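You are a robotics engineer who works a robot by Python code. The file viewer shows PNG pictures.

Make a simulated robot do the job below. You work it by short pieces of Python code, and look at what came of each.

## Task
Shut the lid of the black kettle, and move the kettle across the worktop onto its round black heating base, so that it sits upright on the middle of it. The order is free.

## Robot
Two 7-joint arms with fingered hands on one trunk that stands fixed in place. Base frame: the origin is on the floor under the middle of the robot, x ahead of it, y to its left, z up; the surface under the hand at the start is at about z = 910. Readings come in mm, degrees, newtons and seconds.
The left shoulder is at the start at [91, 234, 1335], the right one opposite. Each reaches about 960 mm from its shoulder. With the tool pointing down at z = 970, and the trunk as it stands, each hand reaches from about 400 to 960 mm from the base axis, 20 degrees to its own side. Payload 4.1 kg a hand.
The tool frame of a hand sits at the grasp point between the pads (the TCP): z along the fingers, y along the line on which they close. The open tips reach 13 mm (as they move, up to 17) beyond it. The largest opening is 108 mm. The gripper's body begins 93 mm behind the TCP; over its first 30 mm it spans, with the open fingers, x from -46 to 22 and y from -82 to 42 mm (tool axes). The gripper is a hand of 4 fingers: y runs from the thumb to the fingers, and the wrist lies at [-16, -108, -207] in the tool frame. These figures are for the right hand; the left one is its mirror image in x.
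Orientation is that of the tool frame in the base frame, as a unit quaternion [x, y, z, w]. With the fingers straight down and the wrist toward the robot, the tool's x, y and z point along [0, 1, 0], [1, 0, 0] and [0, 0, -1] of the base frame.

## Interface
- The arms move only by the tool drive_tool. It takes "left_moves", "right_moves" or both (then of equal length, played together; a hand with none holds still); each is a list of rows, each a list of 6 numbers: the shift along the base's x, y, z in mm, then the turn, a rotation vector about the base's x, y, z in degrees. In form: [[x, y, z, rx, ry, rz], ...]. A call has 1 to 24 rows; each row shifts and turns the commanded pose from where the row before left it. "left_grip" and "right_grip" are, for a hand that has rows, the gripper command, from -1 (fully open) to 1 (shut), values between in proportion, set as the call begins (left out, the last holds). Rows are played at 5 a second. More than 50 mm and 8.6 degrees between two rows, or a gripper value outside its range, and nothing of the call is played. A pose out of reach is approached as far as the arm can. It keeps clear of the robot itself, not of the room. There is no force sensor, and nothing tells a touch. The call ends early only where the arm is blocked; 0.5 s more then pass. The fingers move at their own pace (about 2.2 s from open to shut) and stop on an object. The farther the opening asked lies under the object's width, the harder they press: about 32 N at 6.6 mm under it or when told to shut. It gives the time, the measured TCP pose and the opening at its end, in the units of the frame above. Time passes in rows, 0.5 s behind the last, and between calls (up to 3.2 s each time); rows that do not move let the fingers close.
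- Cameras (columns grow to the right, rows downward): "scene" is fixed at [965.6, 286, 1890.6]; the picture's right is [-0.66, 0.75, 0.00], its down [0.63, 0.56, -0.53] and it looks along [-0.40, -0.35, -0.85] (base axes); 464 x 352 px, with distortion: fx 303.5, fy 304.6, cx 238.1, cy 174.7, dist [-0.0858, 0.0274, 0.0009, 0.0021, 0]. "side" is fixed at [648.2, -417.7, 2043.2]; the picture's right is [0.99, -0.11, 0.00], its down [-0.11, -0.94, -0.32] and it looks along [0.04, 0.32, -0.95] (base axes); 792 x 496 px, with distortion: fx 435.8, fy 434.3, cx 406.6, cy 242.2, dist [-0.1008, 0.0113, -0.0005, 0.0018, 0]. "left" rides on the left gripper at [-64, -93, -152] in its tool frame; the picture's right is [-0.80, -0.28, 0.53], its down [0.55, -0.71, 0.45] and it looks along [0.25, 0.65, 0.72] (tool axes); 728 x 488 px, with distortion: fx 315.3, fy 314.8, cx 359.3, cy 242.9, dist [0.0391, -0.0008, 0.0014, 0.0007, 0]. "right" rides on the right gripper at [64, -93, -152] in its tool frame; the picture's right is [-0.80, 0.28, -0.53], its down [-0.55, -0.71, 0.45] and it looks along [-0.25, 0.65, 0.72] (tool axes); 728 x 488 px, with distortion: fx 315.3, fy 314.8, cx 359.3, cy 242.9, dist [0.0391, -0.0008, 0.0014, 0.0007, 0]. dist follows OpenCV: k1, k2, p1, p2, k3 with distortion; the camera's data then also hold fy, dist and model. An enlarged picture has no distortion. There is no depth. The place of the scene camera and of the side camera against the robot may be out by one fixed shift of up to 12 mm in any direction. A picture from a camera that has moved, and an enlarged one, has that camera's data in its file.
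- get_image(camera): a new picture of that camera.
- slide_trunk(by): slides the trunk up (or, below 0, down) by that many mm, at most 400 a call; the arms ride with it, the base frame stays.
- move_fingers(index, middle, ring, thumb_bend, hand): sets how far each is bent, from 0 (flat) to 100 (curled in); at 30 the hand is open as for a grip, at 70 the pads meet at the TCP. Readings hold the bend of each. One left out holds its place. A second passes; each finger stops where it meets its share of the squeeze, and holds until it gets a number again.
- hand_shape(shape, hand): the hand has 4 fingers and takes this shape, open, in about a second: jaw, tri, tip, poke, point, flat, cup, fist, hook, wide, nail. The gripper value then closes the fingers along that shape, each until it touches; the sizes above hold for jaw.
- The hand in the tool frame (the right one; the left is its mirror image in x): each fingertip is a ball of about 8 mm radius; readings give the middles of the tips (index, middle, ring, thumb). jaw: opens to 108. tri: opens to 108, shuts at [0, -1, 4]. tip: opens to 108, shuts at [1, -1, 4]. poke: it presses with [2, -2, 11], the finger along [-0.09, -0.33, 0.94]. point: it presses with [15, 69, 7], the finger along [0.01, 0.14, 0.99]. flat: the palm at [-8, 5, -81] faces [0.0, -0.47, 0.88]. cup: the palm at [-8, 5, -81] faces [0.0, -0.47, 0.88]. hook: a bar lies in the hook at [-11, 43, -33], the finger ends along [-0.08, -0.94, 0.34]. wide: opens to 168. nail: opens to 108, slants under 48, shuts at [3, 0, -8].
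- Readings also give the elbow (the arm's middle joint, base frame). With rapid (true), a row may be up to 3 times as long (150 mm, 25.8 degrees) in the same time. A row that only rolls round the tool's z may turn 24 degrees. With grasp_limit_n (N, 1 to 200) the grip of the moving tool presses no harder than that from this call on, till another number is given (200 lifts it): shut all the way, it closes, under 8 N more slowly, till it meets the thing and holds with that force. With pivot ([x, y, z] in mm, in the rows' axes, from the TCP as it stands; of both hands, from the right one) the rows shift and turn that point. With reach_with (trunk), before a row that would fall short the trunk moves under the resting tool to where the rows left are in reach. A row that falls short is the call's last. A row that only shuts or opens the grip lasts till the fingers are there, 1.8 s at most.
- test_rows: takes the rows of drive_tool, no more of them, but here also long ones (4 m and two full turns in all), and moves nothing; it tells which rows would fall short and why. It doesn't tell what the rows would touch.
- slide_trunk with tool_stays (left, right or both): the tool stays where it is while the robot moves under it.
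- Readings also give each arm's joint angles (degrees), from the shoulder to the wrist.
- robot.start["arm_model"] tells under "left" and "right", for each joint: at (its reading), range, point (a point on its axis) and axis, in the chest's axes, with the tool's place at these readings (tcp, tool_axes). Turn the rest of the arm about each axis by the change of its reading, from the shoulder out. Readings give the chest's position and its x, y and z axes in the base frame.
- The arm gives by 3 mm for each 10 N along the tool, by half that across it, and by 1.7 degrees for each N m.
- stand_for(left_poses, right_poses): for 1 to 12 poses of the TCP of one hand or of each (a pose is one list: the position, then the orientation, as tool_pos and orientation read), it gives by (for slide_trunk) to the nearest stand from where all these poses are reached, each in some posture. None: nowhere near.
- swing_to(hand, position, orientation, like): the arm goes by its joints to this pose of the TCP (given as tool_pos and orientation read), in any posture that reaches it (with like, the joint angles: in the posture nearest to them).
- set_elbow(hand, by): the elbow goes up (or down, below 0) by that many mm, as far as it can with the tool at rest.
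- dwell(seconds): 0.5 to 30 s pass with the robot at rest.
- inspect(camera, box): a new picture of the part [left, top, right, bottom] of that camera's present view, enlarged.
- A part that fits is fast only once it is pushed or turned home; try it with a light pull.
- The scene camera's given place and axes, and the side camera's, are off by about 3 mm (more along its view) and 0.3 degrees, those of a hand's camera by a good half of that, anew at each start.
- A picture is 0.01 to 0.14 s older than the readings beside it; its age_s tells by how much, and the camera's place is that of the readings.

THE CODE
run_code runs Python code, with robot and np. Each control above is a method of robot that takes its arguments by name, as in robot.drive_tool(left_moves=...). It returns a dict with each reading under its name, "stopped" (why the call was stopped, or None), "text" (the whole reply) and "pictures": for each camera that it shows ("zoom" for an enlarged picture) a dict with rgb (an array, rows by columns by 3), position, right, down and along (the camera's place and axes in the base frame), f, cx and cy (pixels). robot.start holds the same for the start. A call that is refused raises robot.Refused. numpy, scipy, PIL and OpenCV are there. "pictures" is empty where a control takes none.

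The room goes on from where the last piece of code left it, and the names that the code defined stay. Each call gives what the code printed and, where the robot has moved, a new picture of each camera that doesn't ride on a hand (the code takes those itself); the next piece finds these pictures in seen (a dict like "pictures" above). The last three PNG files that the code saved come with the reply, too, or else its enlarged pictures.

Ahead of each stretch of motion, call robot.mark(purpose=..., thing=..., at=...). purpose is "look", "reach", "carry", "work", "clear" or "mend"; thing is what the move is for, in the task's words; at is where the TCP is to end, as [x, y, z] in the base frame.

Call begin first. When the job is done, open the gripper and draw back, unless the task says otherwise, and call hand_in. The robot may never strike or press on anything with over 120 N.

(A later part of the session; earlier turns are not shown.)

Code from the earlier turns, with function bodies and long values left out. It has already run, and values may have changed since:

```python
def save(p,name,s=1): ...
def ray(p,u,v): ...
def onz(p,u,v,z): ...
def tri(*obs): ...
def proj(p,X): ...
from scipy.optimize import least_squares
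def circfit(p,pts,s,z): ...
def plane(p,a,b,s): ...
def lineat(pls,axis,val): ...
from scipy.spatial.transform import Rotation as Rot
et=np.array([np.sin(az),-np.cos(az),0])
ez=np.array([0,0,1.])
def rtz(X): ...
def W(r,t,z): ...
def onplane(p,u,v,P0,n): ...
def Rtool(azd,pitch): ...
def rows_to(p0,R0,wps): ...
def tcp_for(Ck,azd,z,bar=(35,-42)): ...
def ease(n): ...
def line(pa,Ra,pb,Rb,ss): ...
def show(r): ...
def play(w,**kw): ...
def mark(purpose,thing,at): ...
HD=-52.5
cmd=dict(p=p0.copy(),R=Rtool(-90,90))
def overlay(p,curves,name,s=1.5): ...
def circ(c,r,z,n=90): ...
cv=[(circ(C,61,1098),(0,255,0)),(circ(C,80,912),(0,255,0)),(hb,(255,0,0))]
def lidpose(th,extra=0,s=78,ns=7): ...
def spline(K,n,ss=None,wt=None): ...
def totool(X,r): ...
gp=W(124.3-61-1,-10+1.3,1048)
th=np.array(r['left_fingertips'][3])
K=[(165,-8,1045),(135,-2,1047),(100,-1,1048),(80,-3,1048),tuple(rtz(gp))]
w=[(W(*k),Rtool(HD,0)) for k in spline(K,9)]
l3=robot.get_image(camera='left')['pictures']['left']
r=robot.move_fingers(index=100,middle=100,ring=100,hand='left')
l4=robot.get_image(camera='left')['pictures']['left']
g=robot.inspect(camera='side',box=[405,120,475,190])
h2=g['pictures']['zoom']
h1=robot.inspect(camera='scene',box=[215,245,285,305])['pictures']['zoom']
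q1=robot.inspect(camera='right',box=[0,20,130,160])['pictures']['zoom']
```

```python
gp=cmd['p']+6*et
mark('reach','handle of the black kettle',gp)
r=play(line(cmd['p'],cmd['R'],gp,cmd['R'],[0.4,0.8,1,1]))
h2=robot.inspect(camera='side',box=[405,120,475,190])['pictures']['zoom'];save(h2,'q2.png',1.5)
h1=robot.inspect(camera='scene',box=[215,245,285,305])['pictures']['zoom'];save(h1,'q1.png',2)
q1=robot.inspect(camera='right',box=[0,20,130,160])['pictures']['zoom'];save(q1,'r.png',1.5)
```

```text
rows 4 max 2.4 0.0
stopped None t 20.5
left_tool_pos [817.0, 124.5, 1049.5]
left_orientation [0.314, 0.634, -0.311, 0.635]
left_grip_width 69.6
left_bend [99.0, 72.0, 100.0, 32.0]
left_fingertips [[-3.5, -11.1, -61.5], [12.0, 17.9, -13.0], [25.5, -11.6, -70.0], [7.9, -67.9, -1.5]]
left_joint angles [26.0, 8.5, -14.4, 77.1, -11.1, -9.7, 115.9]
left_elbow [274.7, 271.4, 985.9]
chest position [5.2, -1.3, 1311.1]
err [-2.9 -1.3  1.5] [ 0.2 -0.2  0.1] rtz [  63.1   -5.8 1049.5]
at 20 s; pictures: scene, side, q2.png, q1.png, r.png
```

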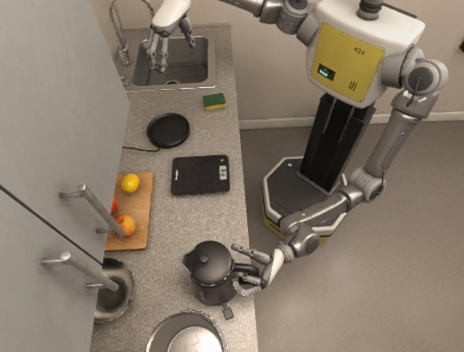

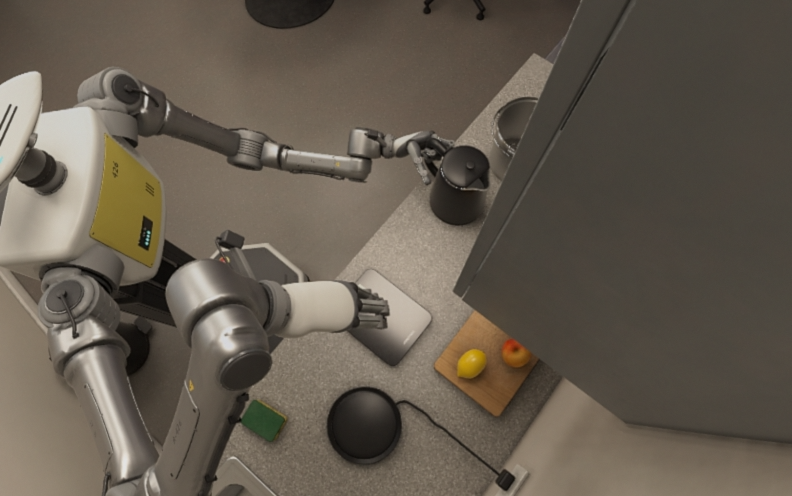

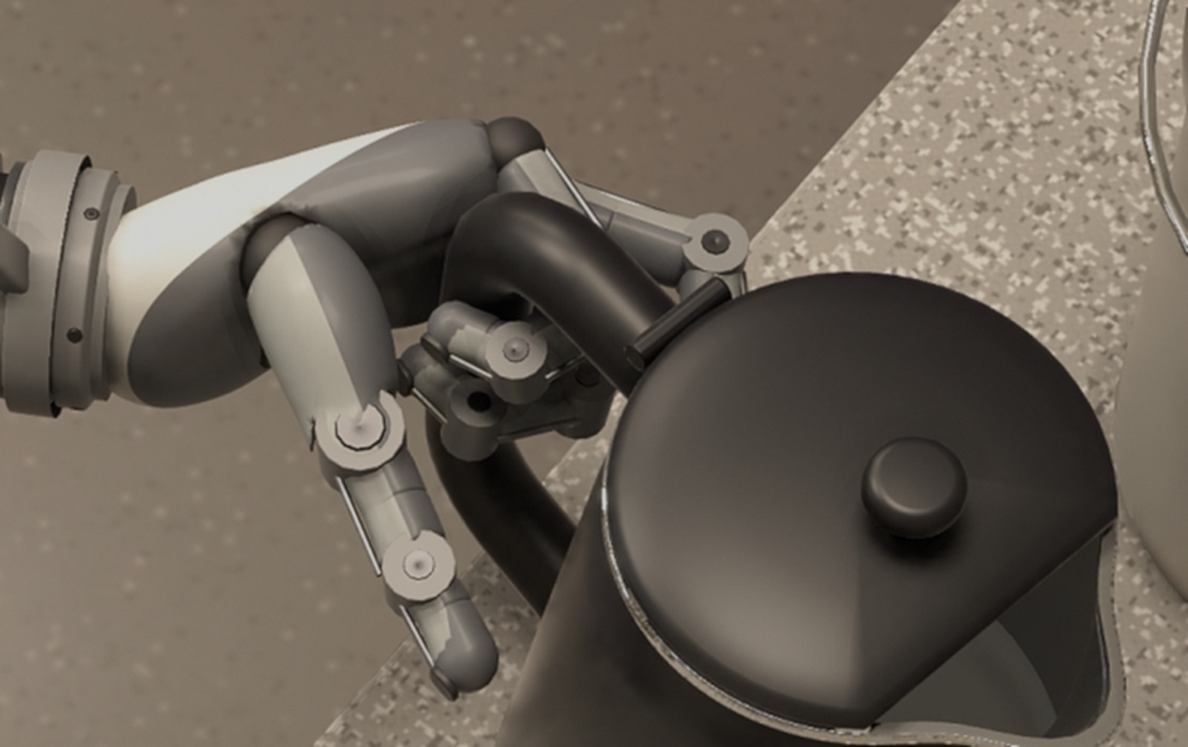

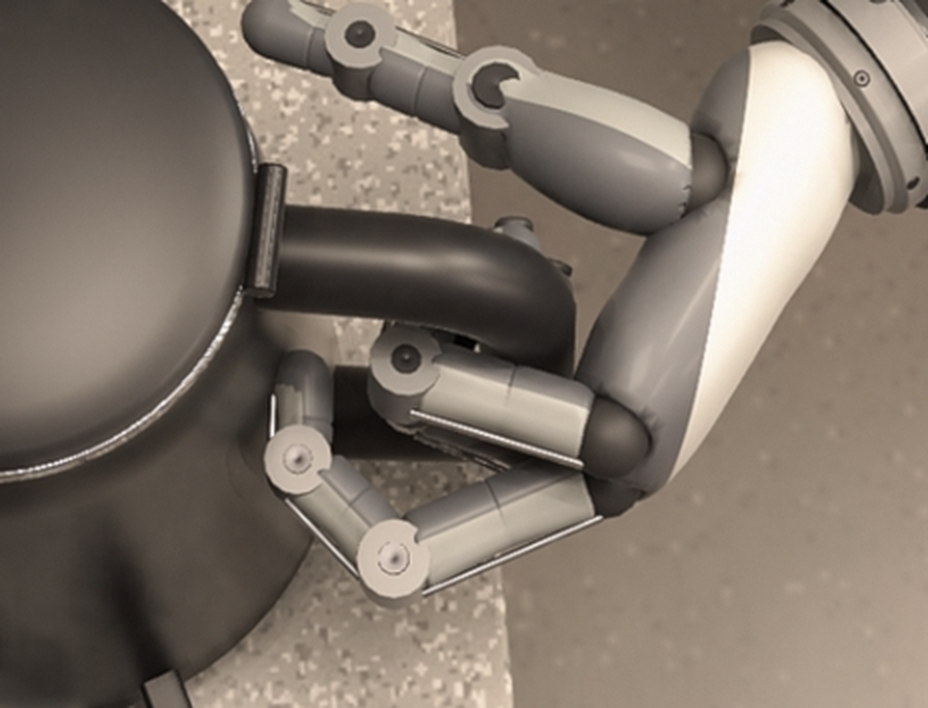

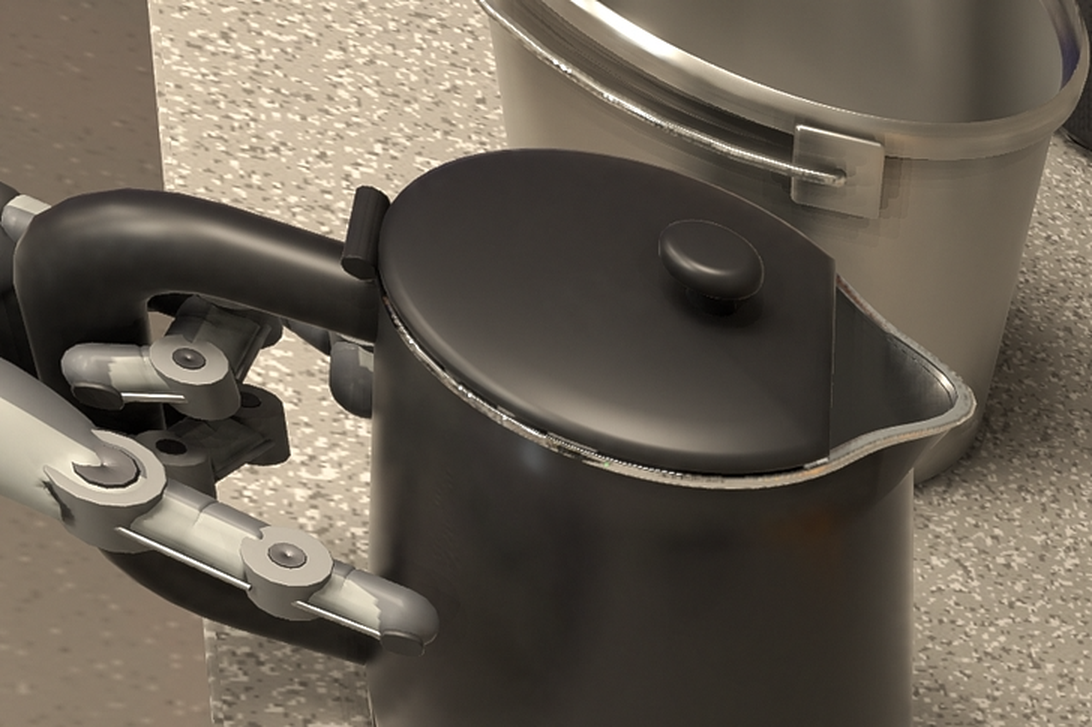

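```python
r=robot.move_fingers(middle=100,hand='left');show(r)
h2=robot.inspect(camera='side',box=[405,120,475,190])['pictures']['zoom'];save(h2,'q2.png',1.5)
l5=robot.get_image(camera='left')['pictures']['left'];overlay(l5,cv,'l.png',2)
q1=robot.inspect(camera='right',box=[0,0,210,200])['pictures']['zoom'];overlay(q1,cv,'r.png',2)
```

```text
stopped None t 21.8
left_tool_pos [816.6, 124.3, 1050.0]
left_orientation [0.316, 0.633, -0.31, 0.635]
left_grip_width 71.6
left_bend [100.0, 94.0, 100.0, 22.0]
left_fingertips [[-5.5, -9.4, -63.0], [10.6, -10.8, -50.6], [26.5, -10.7, -69.9], [7.9, -67.9, -1.5]]
left_joint angles [25.9, 8.4, -14.2, 77.0, -11.3, -9.3, 115.7]
left_elbow [274.7, 271.4, 985.9]
chest position [4.9, -1.4, 1311.1]
err [-3.3 -1.5  2. ] [ 0.4 -0.4 -0.1] rtz [  63.2   -6.2 1050. ]
at 22 s; pictures: scene, side, q2.png, l.png, r.png
```

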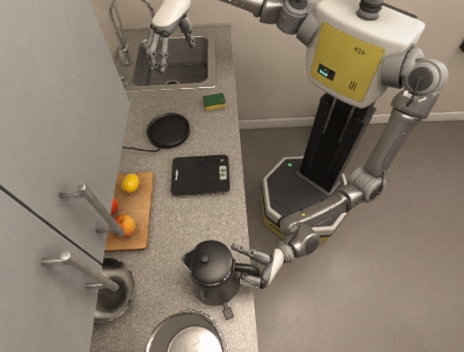

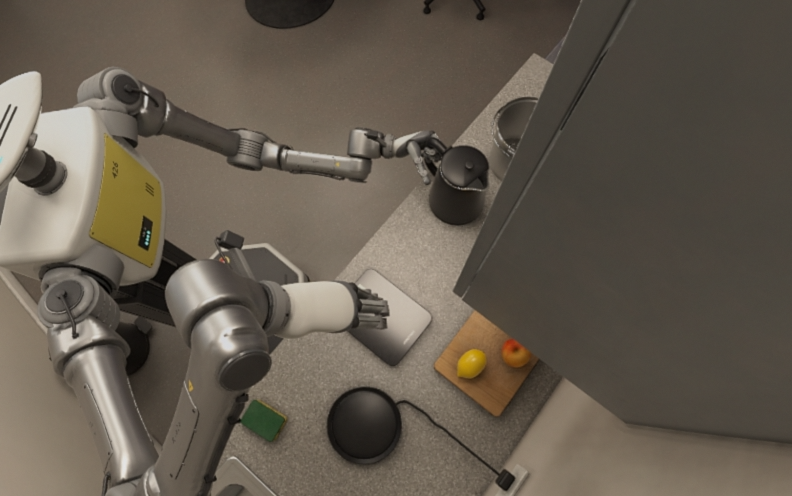

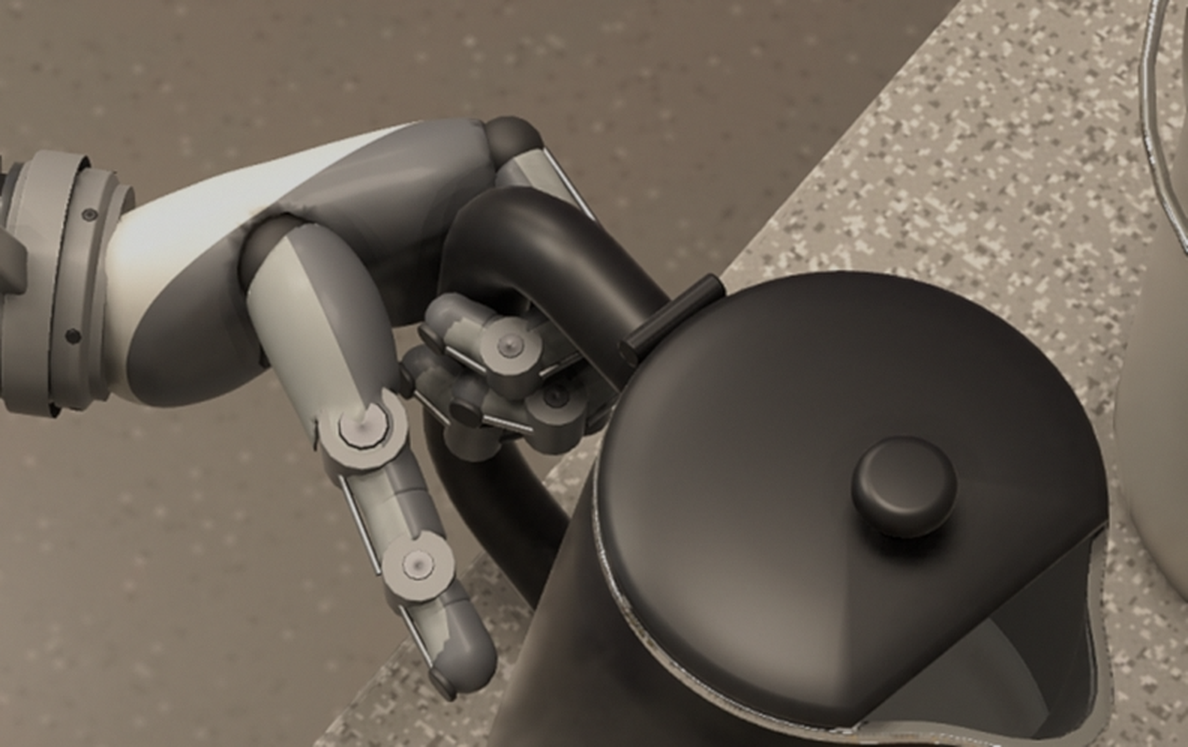

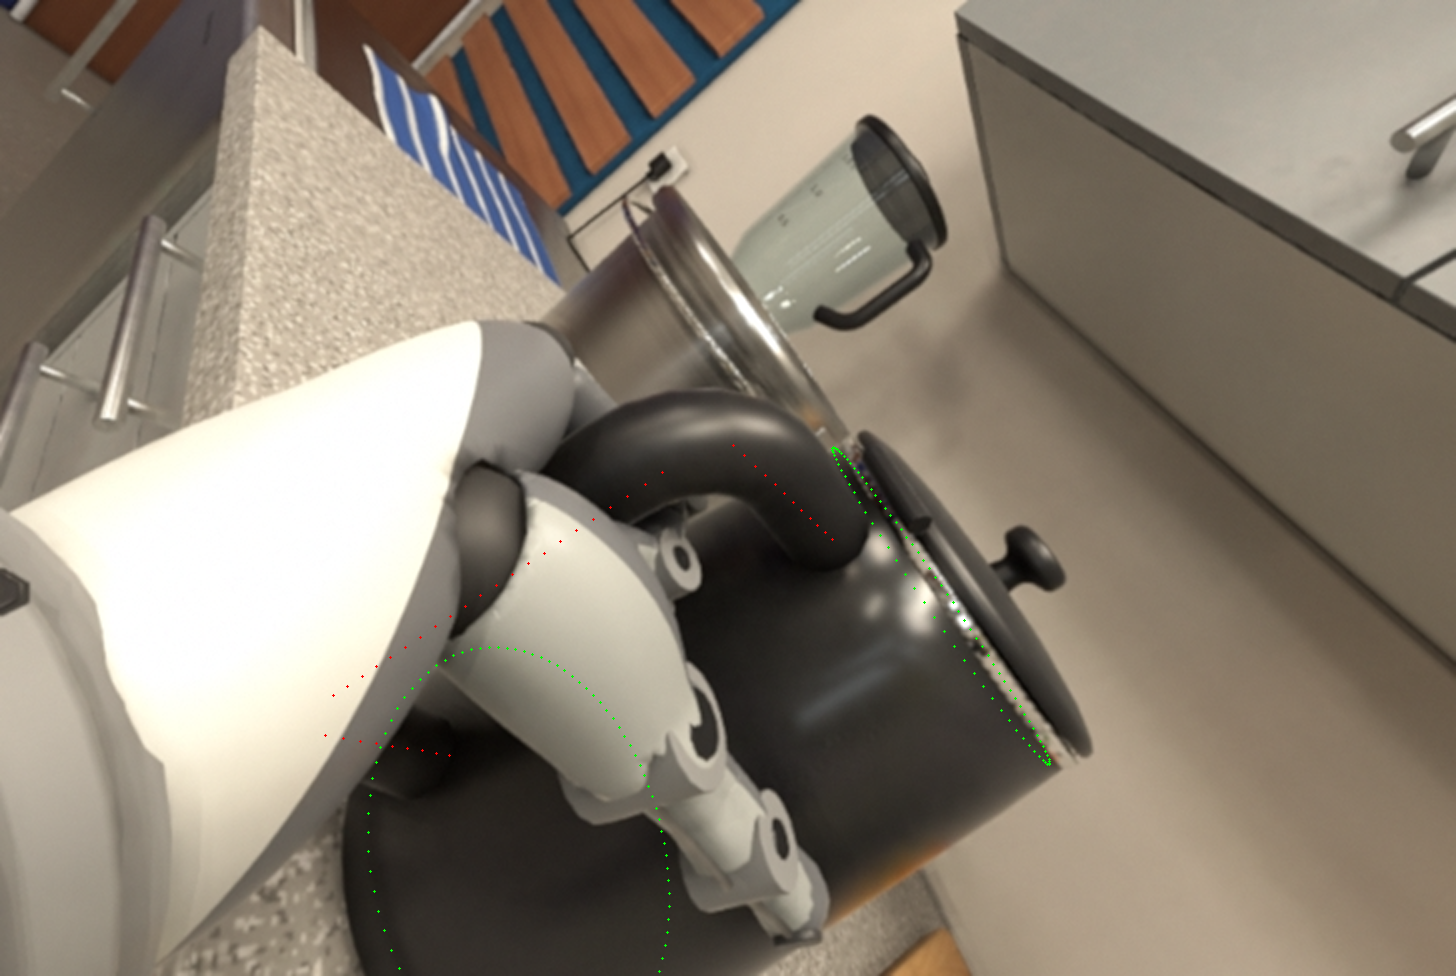

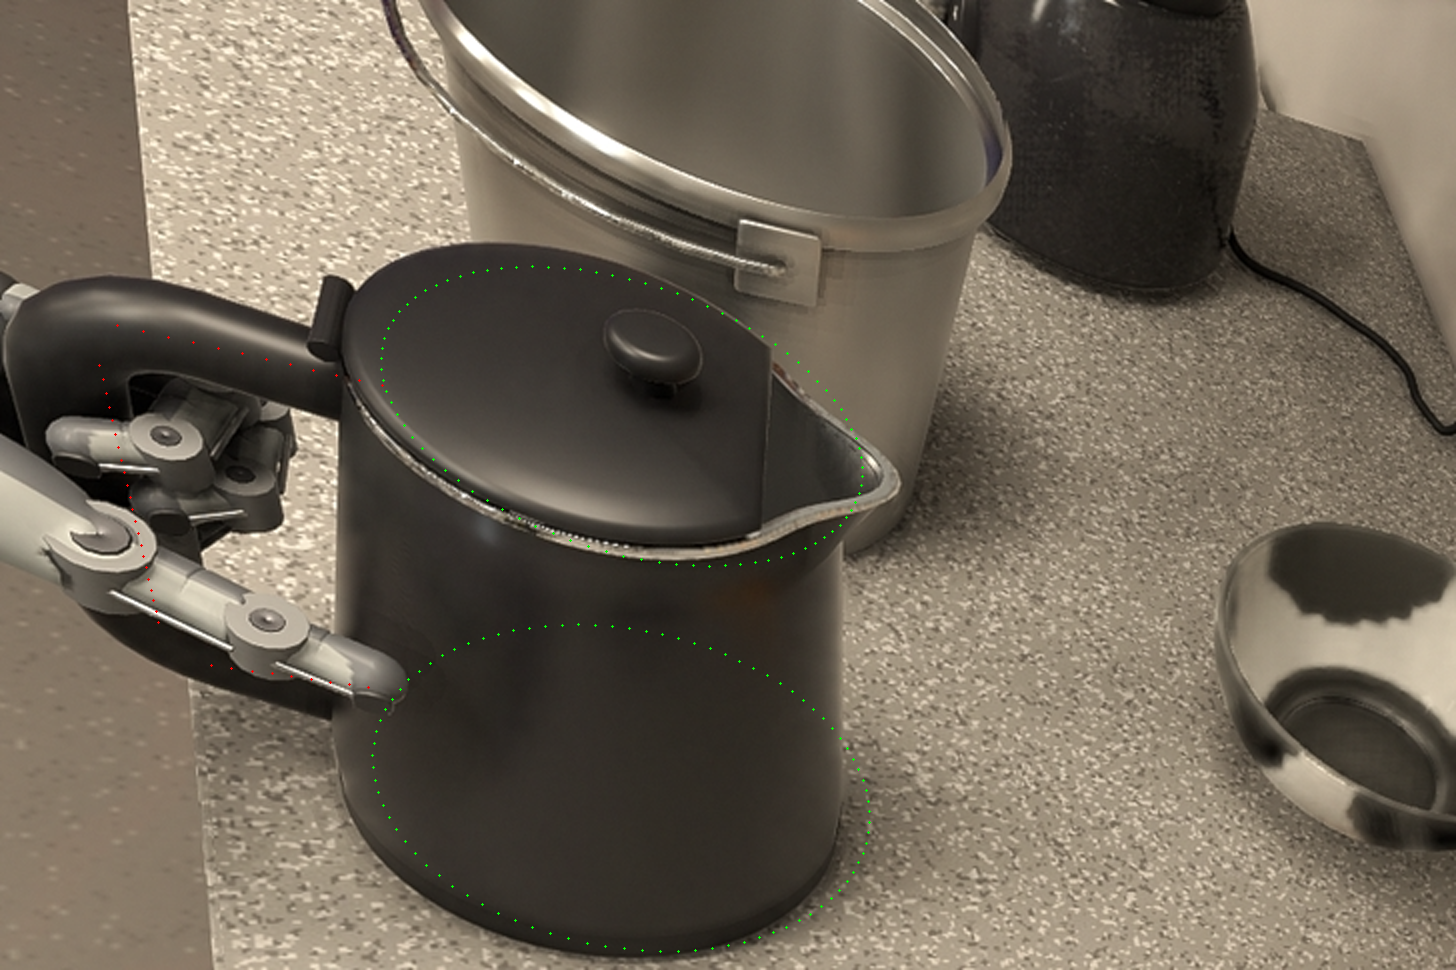

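```python
ref=dict(r=r,l=l5,right=q1,side=robot.inspect(camera='side',box=[400,115,520,235])['pictures']['zoom'],scene=robot.inspect(camera='scene',box=[170,225,280,325])['pictures']['zoom'])
save(ref['side'],'ref_side.png',1.5);save(ref['scene'],'ref_scene.png',2)
def about(p,R,piv,dR,dp=np.zeros(3)): return piv+dR.apply(p-piv)+dp, dR*R
bar=cmd['p']+cmd['R'].apply([0,7,-68])
w=[about(cmd['p'],cmd['R'],bar,Rot.from_rotvec(-et*np.radians(3*min(1,2*s))),ez*50*s) for s in ease(8)]
print(w[-1][1].apply([0,0,1]))
assert w[-1][1].apply([0,0,1])[2]>0
mark('carry','black kettle',w[-1][0])
r=play(w)
l6=robot.get_image(camera='left')['pictures']['left'];save(l6,'l.png',2)
q1=robot.inspect(camera='right',box=[0,0,210,200])['pictures']['zoom'];save(q1,'r.png',2)
h2=robot.inspect(camera='side',box=[400,105,520,225])['pictures']['zoom'];save(h2,'q2.png',1.5)
```

```text
[ 0.60792714 -0.79226608  0.05233596]
rows 8 max 10.9 1.1
stopped None t 24.1
left_tool_pos [817.6, 126.2, 1100.4]
left_orientation [0.306, 0.621, -0.319, 0.647]
left_grip_width 71.0
left_bend [100.0, 100.0, 100.0, 21.0]
left_fingertips [[-5.2, -10.2, -62.3], [10.6, -9.0, -66.1], [27.3, -10.4, -71.9], [7.9, -67.9, -1.5]]
left_joint angles [27.3, 10.6, -15.3, 83.3, -10.3, -14.7, 119.2]
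left_elbow [278.8, 284.6, 990.4]
chest position [7.7, -1.4, 1313.6]
err [-2.3  0.3 -1.2] [0.5 0.4 0. ] rtz [  64.1   -4.3 1100.4]
at 24 s; pictures: scene, side, l.png, r.png, q2.png
```

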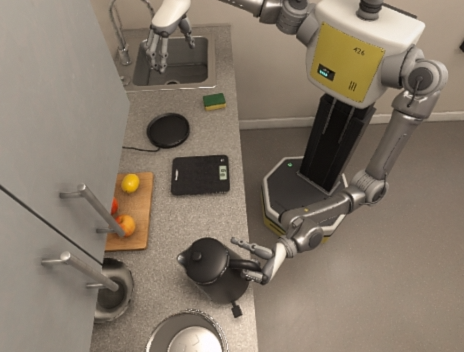

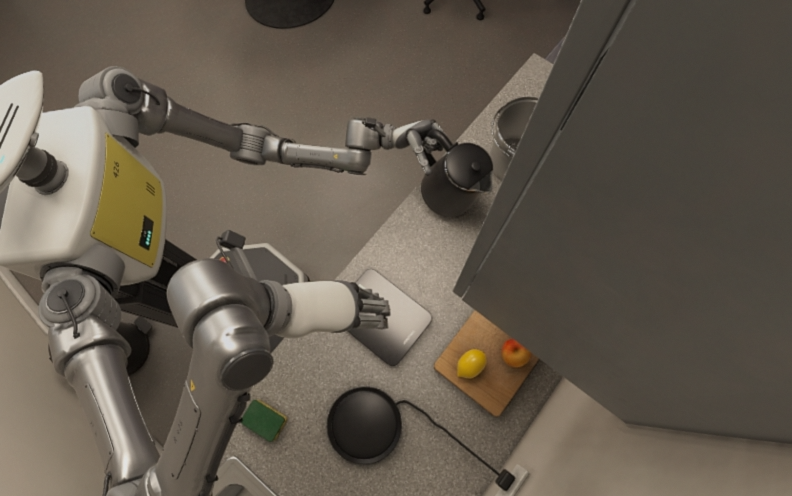

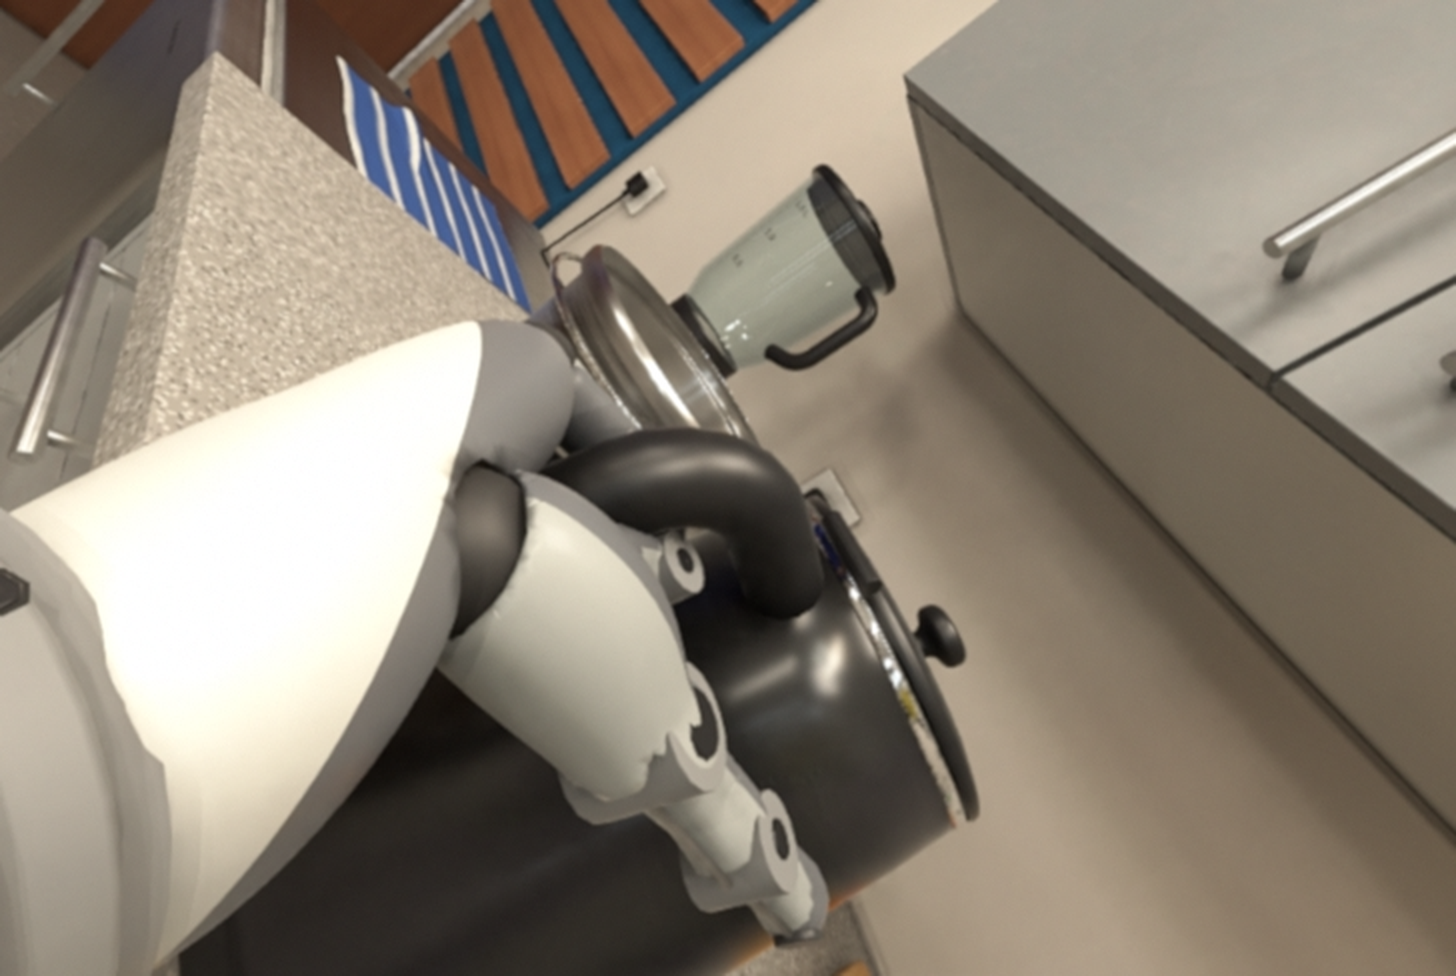

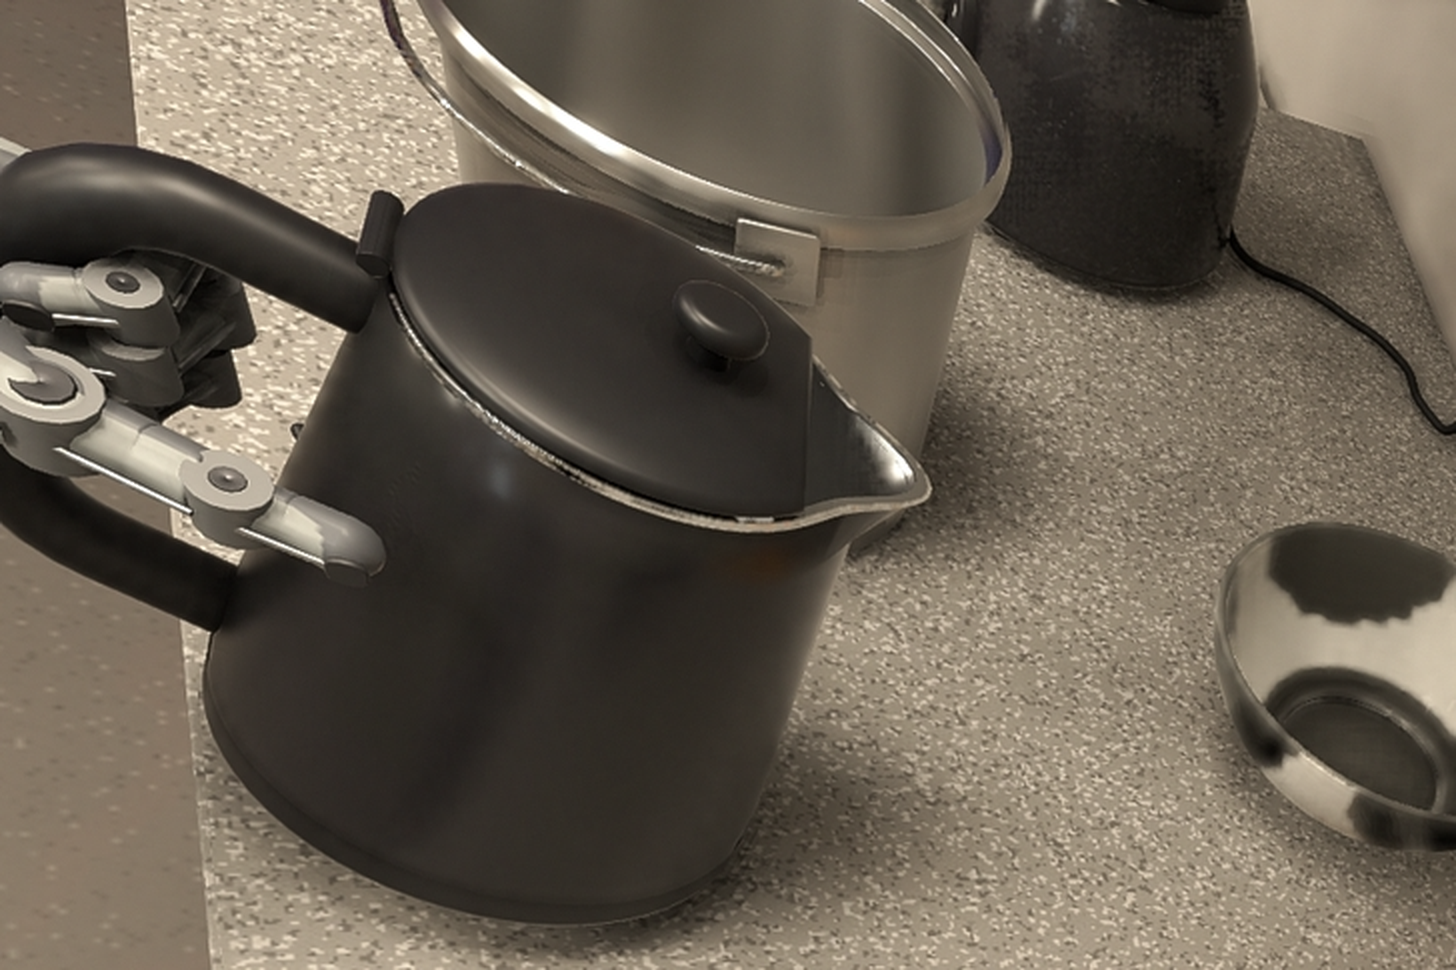

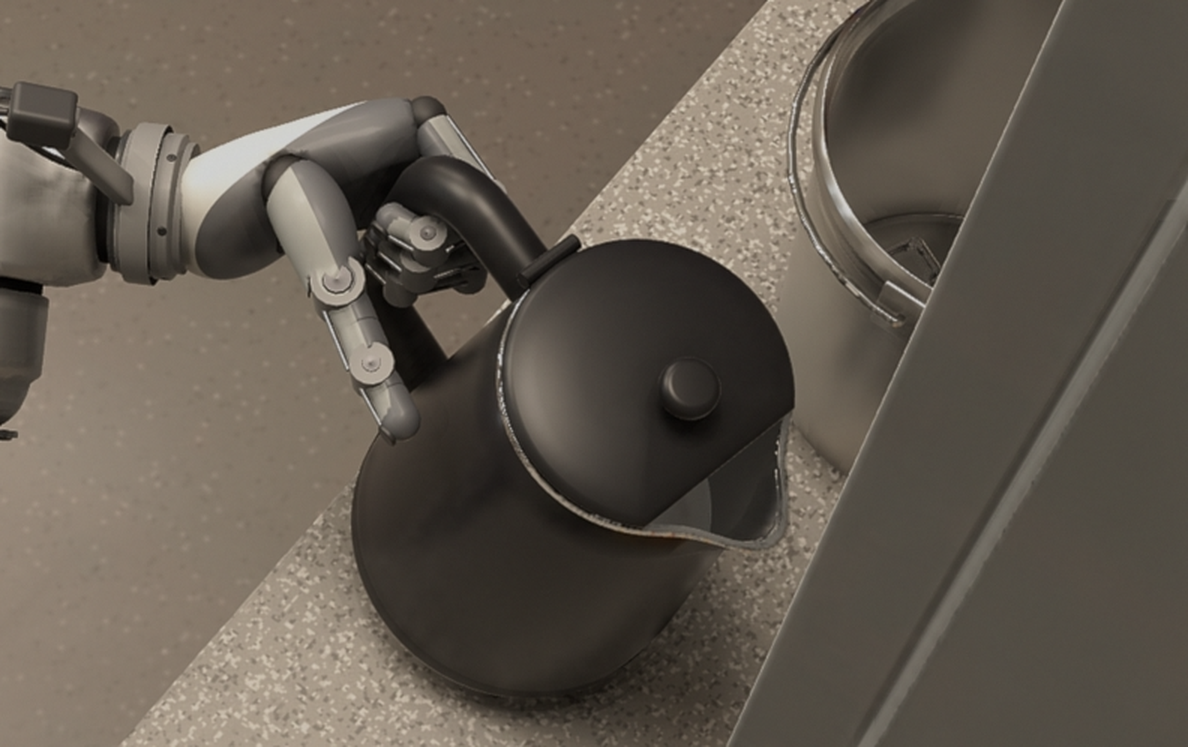

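```python
h1=robot.inspect(camera='scene',box=[170,225,280,325])['pictures']['zoom'];save(h1,'q1.png',2)
save(ref['side'],'ref_side.png',1.5);save(ref['scene'],'ref_scene.png',2)
```

```text
at 24 s; pictures: q1.png, ref_side.png, ref_scene.png
```

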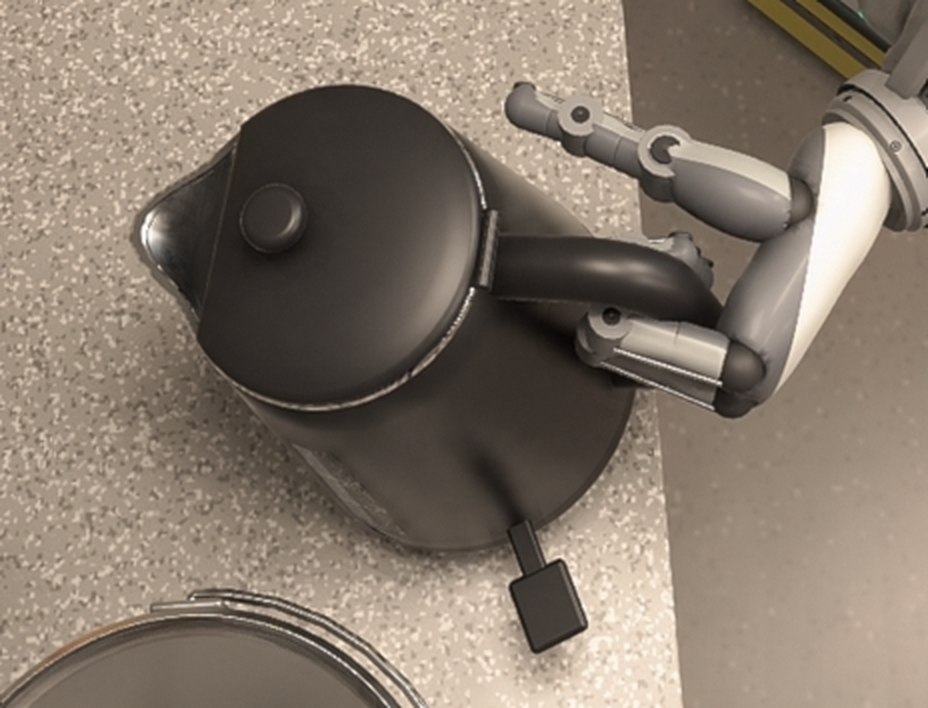

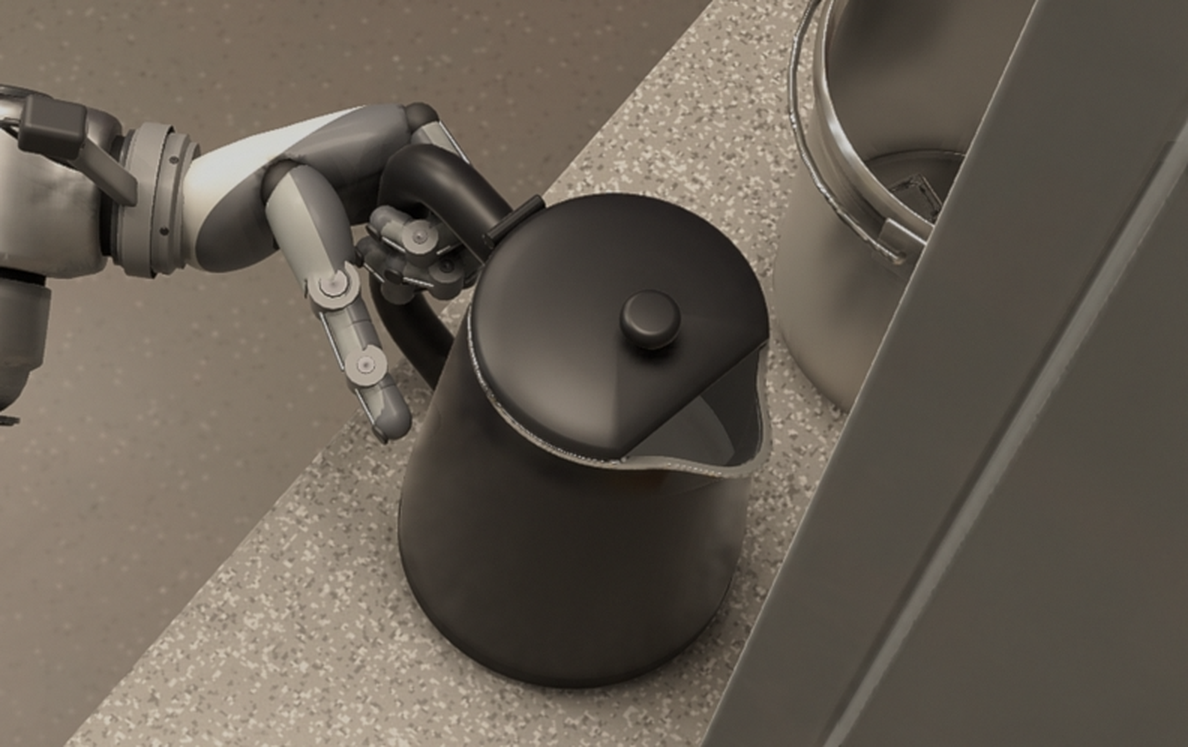

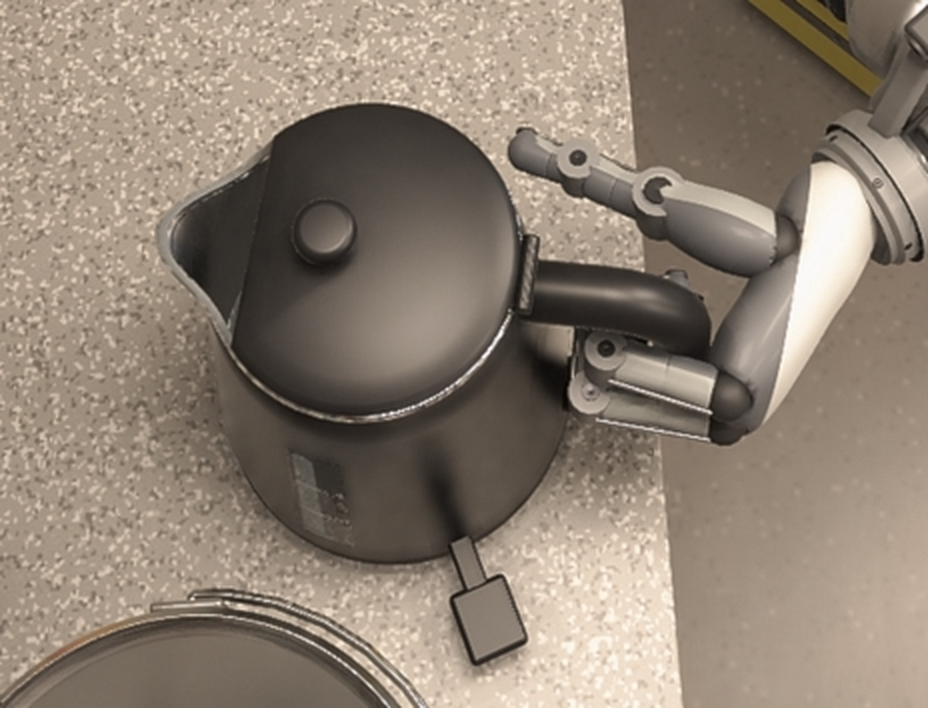

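```python
def mk(p,s,foot=(),rim=(),**pts): return dict(p=p,s=s,pts=pts,foot=list(foot),rim=list(rim))
OBS0={'right':mk(ref['right'],2,[(337,770),(365,840),(450,910),(550,947),(640,955),(740,938),(810,893),(838,845)],knob=(653,348),spout=(901,482),hR=(322,352),hL=(337,283),cR=(762,532),cL=(771,349)),
'side':mk(ref['side'],1.5,[(398,530),(412,598),(470,660),(570,688),(660,667),(710,625)],knob=(650,319),spout=(757,472),hR=(489,242),hL=(540,199),cR=(620,460),cL=(769,340)),
'scene':mk(ref['scene'],2,[(260,500),(320,548),(400,563),(490,535),(550,465)],knob=(324,232),spout=(157,240),hR=(532,237),hL=(524,314),cR=(273,137),cL=(232,347)),
'left':mk(ref['l'],2,knob=(1036,558),hR=(922,522))}
OBS1={'right':mk(q1,2,[(203,690),(235,770),(330,850),(450,905),(570,924),(670,908),(735,862)],knob=(721,321),spout=(931,490),hR=(371,267),hL=(386,198),cR=(804,510),cL=(812,336)),
'side':mk(h2,1.5,[(351,520),(368,595),(430,665),(530,697),(610,680)],knob=(691,389),spout=(768,548),hR=(526,277),hL=(577,240),cR=(645,527),cL=(794,410)),
'scene':mk(h1,2,[(400,545),(450,551),(540,528),(600,478),(633,405)],knob=(272,218),spout=(133,232),hR=(494,211),hL=(485,288),cR=(241,127),cL=(197,338)),
'left':mk(l6,2,knob=(940,635),hR=(873,588))}
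# kettle frame: x to the spout, y left (=+t), z up from its bottom
def model(m): return dict(knob=[m[0],0,m[1]],spout=[m[2],0,m[3]],hR=[m[4],-m[5],m[6]],hL=[m[4],m[5],m[6]],cR=[m[7],-m[8],m[9]],cL=[m[7],m[8],m[9]])
def Rk(q): return Rot.from_euler('ZYX',q[3:6],degrees=True)
def resid(O,q,m,off):
    M=model(m);R=Rk(q);res=[]
    for cam,o in O.items():
        def rr(u,v):
            a,d=ray(o['p'],(u+.5)/o['s']-.5,(v+.5)/o['s']-.5); return a+off.get(cam,0),d
        for k,(u,v) in o['pts'].items():
            a,d=rr(u,v);X=q[:3]+R.apply(M[k])-a;res+=list(X-d*(X@d))
        for (u,v) in o['foot']:
            a,d=rr(u,v);a=R.inv().apply(a-q[:3]);d=R.inv().apply(d);X=a+d*(1.5-a[2])/d[2];res.append((np.hypot(X[0],X[1])-m[10])*1.2)
    return res
m0=[24,219,81,193,-63,15,196,48,41,194,80]
def F(x):
    off=dict(side=x[20:23],scene=x[23:26],right=x[26:29],left=np.zeros(3))
    return np.array(resid(OBS0,np.array([x[11],x[12],910,x[13],0,0]),x[:11],off)+resid(OBS1,x[14:20],x[:11],off)+list((x[20:23]-x[23:26])*0.25)+list(x[20:23]*0.08)+list(x[26:29]*0.4))
s=least_squares(F,m0+[856,83,-54]+[830,110,935,-54,15,0]+[0]*9)
x=s.x;MK=x[:11];OFF=dict(side=x[20:23],scene=x[23:26],right=x[26:29],left=np.zeros(3))
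print('rms',np.sqrt((s.fun**2).mean()).round(2),np.abs(s.fun).max().round(1));print('model',MK.round(1));print('ref',x[11:14].round(1));print({k:v.round(1) for k,v in OFF.items()})
def report(q,r):
    R=Rk(q);f=q[:3]+R.apply(circ([0,0],80,0));Rm=Rot.from_quat(r['left_orientation'])
    print('pose',q.round(1),'lowest',f[:,2].min().round(1),'highest',f[:,2].max().round(1));print('in tool',Rm.inv().apply(q[:3]-r['left_tool_pos']).round(1),'axis',Rm.inv().apply(R.apply(ez)).round(3),'spout dir',Rm.inv().apply(R.apply([1,0,0])).round(3))
qk=x[14:20].copy();report(qk,r)
report(np.array([x[11],x[12],910,x[13],0,0]),ref['r'])
```

```text
rms 0.83 2.9
model [ 13.8 220.6  81.2 191.2 -61.7  14.2 198.6  43.5  40.5 197.8  79.1]
ref [850.3  82.  -55.3]
{'side': array([4.1, 1.1, 4.1]), 'scene': array([9. , 2.7, 5.1]), 'right': array([-1.3, -1. ,  1.5]), 'left': array([0., 0., 0.])}
pose [829.6 103.2 932.7 -56.4  12.3  -1.9] lowest 915.4 highest 950.0
in tool [168.6  -4.4  18.7] axis [-0.967  0.019  0.255] spout dir [ 0.253 -0.066  0.965]
pose [850.3  82.  910.  -55.3   0.    0. ] lowest 910.0 highest 910.0
in tool [139.9  -0.2  54.3] axis [-1.     0.009 -0.001] spout dir [-0.002 -0.049  0.999]
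at 24 s; pictures: none, as the robot has not moved
```

```python
def inhand(q,r):
    # kettle pose relative to the COMMANDED tool pose (takes up the arm's give)
    return cmd['R'].inv().apply(q[:3]-cmd['p']), cmd['R'].inv()*Rk(q)
def tool_for(q,ih):
    q=np.array(q,float);R=Rk(q)*ih[1].inv(); return q[:3]-R.apply(ih[0]),R
ih=inhand(qk,r)
pt,Rt=tool_for([838,80,975,-57,0,0],ih)
w=line(cmd['p'],cmd['R'],pt,Rt,ease(8))
for hd in (-110,-115,-120,-125,-130):
    ww=w+[tool_for([838+(538-838)*s,80+(-489-80)*s,975,-57+(hd+57)*s,0,0],ih) for s in (0.25,0.5,0.75,1)]+[tool_for([538,-489,915,hd,0,0],ih)]
    print(hd,ww[-1][0].round(),robot.test_rows(left_moves=rows_to(cmd['p'],cmd['R'],ww))['text'].split('\n')[0])
mark('carry','black kettle',pt)
r=play(w)
l6=robot.get_image(camera='left')['pictures']['left'];save(l6,'l.png',2)
q1=robot.inspect(camera='right',box=[0,0,210,200])['pictures']['zoom'];save(q1,'r.png',2)
h1=robot.inspect(camera='scene',box=[170,225,280,325])['pictures']['zoom'];save(h1,'q1.png',2)
h2=robot.inspect(camera='side',box=[400,105,520,225])['pictures']['zoom'];save(h2,'q2.png',1.5)
```

```text
-110 [ 557. -432. 1075.] left hand would fall short: row 12, 13 (row 12: the arm would meet the robot's body; short by 142.0 mm and 12.0 degrees; another posture of the arm reaches the last pose; with reach_with the robot looks for a place from which the rows are in reach)
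-115 [ 562. -434. 1075.] every row is in reach
-120 [ 567. -437. 1075.] every row is in reach
-125 [ 571. -439. 1075.] left hand would fall short: row 13 (row 13: the arm would meet the robot's body; short by 34.0 mm and 0.0 degrees; the last pose is in reach with the trunk moved by -50.0 mm; with reach_with the robot looks for a place from which the rows are in reach)
-130 [ 576. -443. 1075.] left hand would fall short: row 12, 13 (row 12: the arm would meet the robot's body; short by 15.0 mm and 2.0 degrees; the last pose is in reach with the trunk moved by -100.0 mm; with reach_with the robot looks for a place from which the rows are in reach)
rows 8 max 7.0 2.4
stopped None t 27.0
left_tool_pos [801.7, 130.3, 1137.5]
left_orientation [0.278, 0.539, -0.351, 0.713]
left_grip_width 69.6
left_bend [97.0, 100.0, 100.0, 21.0]
left_fingertips [[-6.0, -6.7, -58.0], [10.9, -9.7, -62.2], [26.8, -9.6, -66.3], [7.9, -67.9, -1.5]]
left_joint angles [25.6, 5.0, -9.4, 83.7, -10.0, -3.9, 118.5]
left_elbow [270.0, 253.0, 981.3]
chest position [7.5, -1.5, 1313.6]
err [-2.9  0.7  2.7] [0.1 0.1 0. ] rtz [  77.   -14.4 1137.5]
at 27 s; pictures: scene, side, r.png, q1.png, q2.png
```

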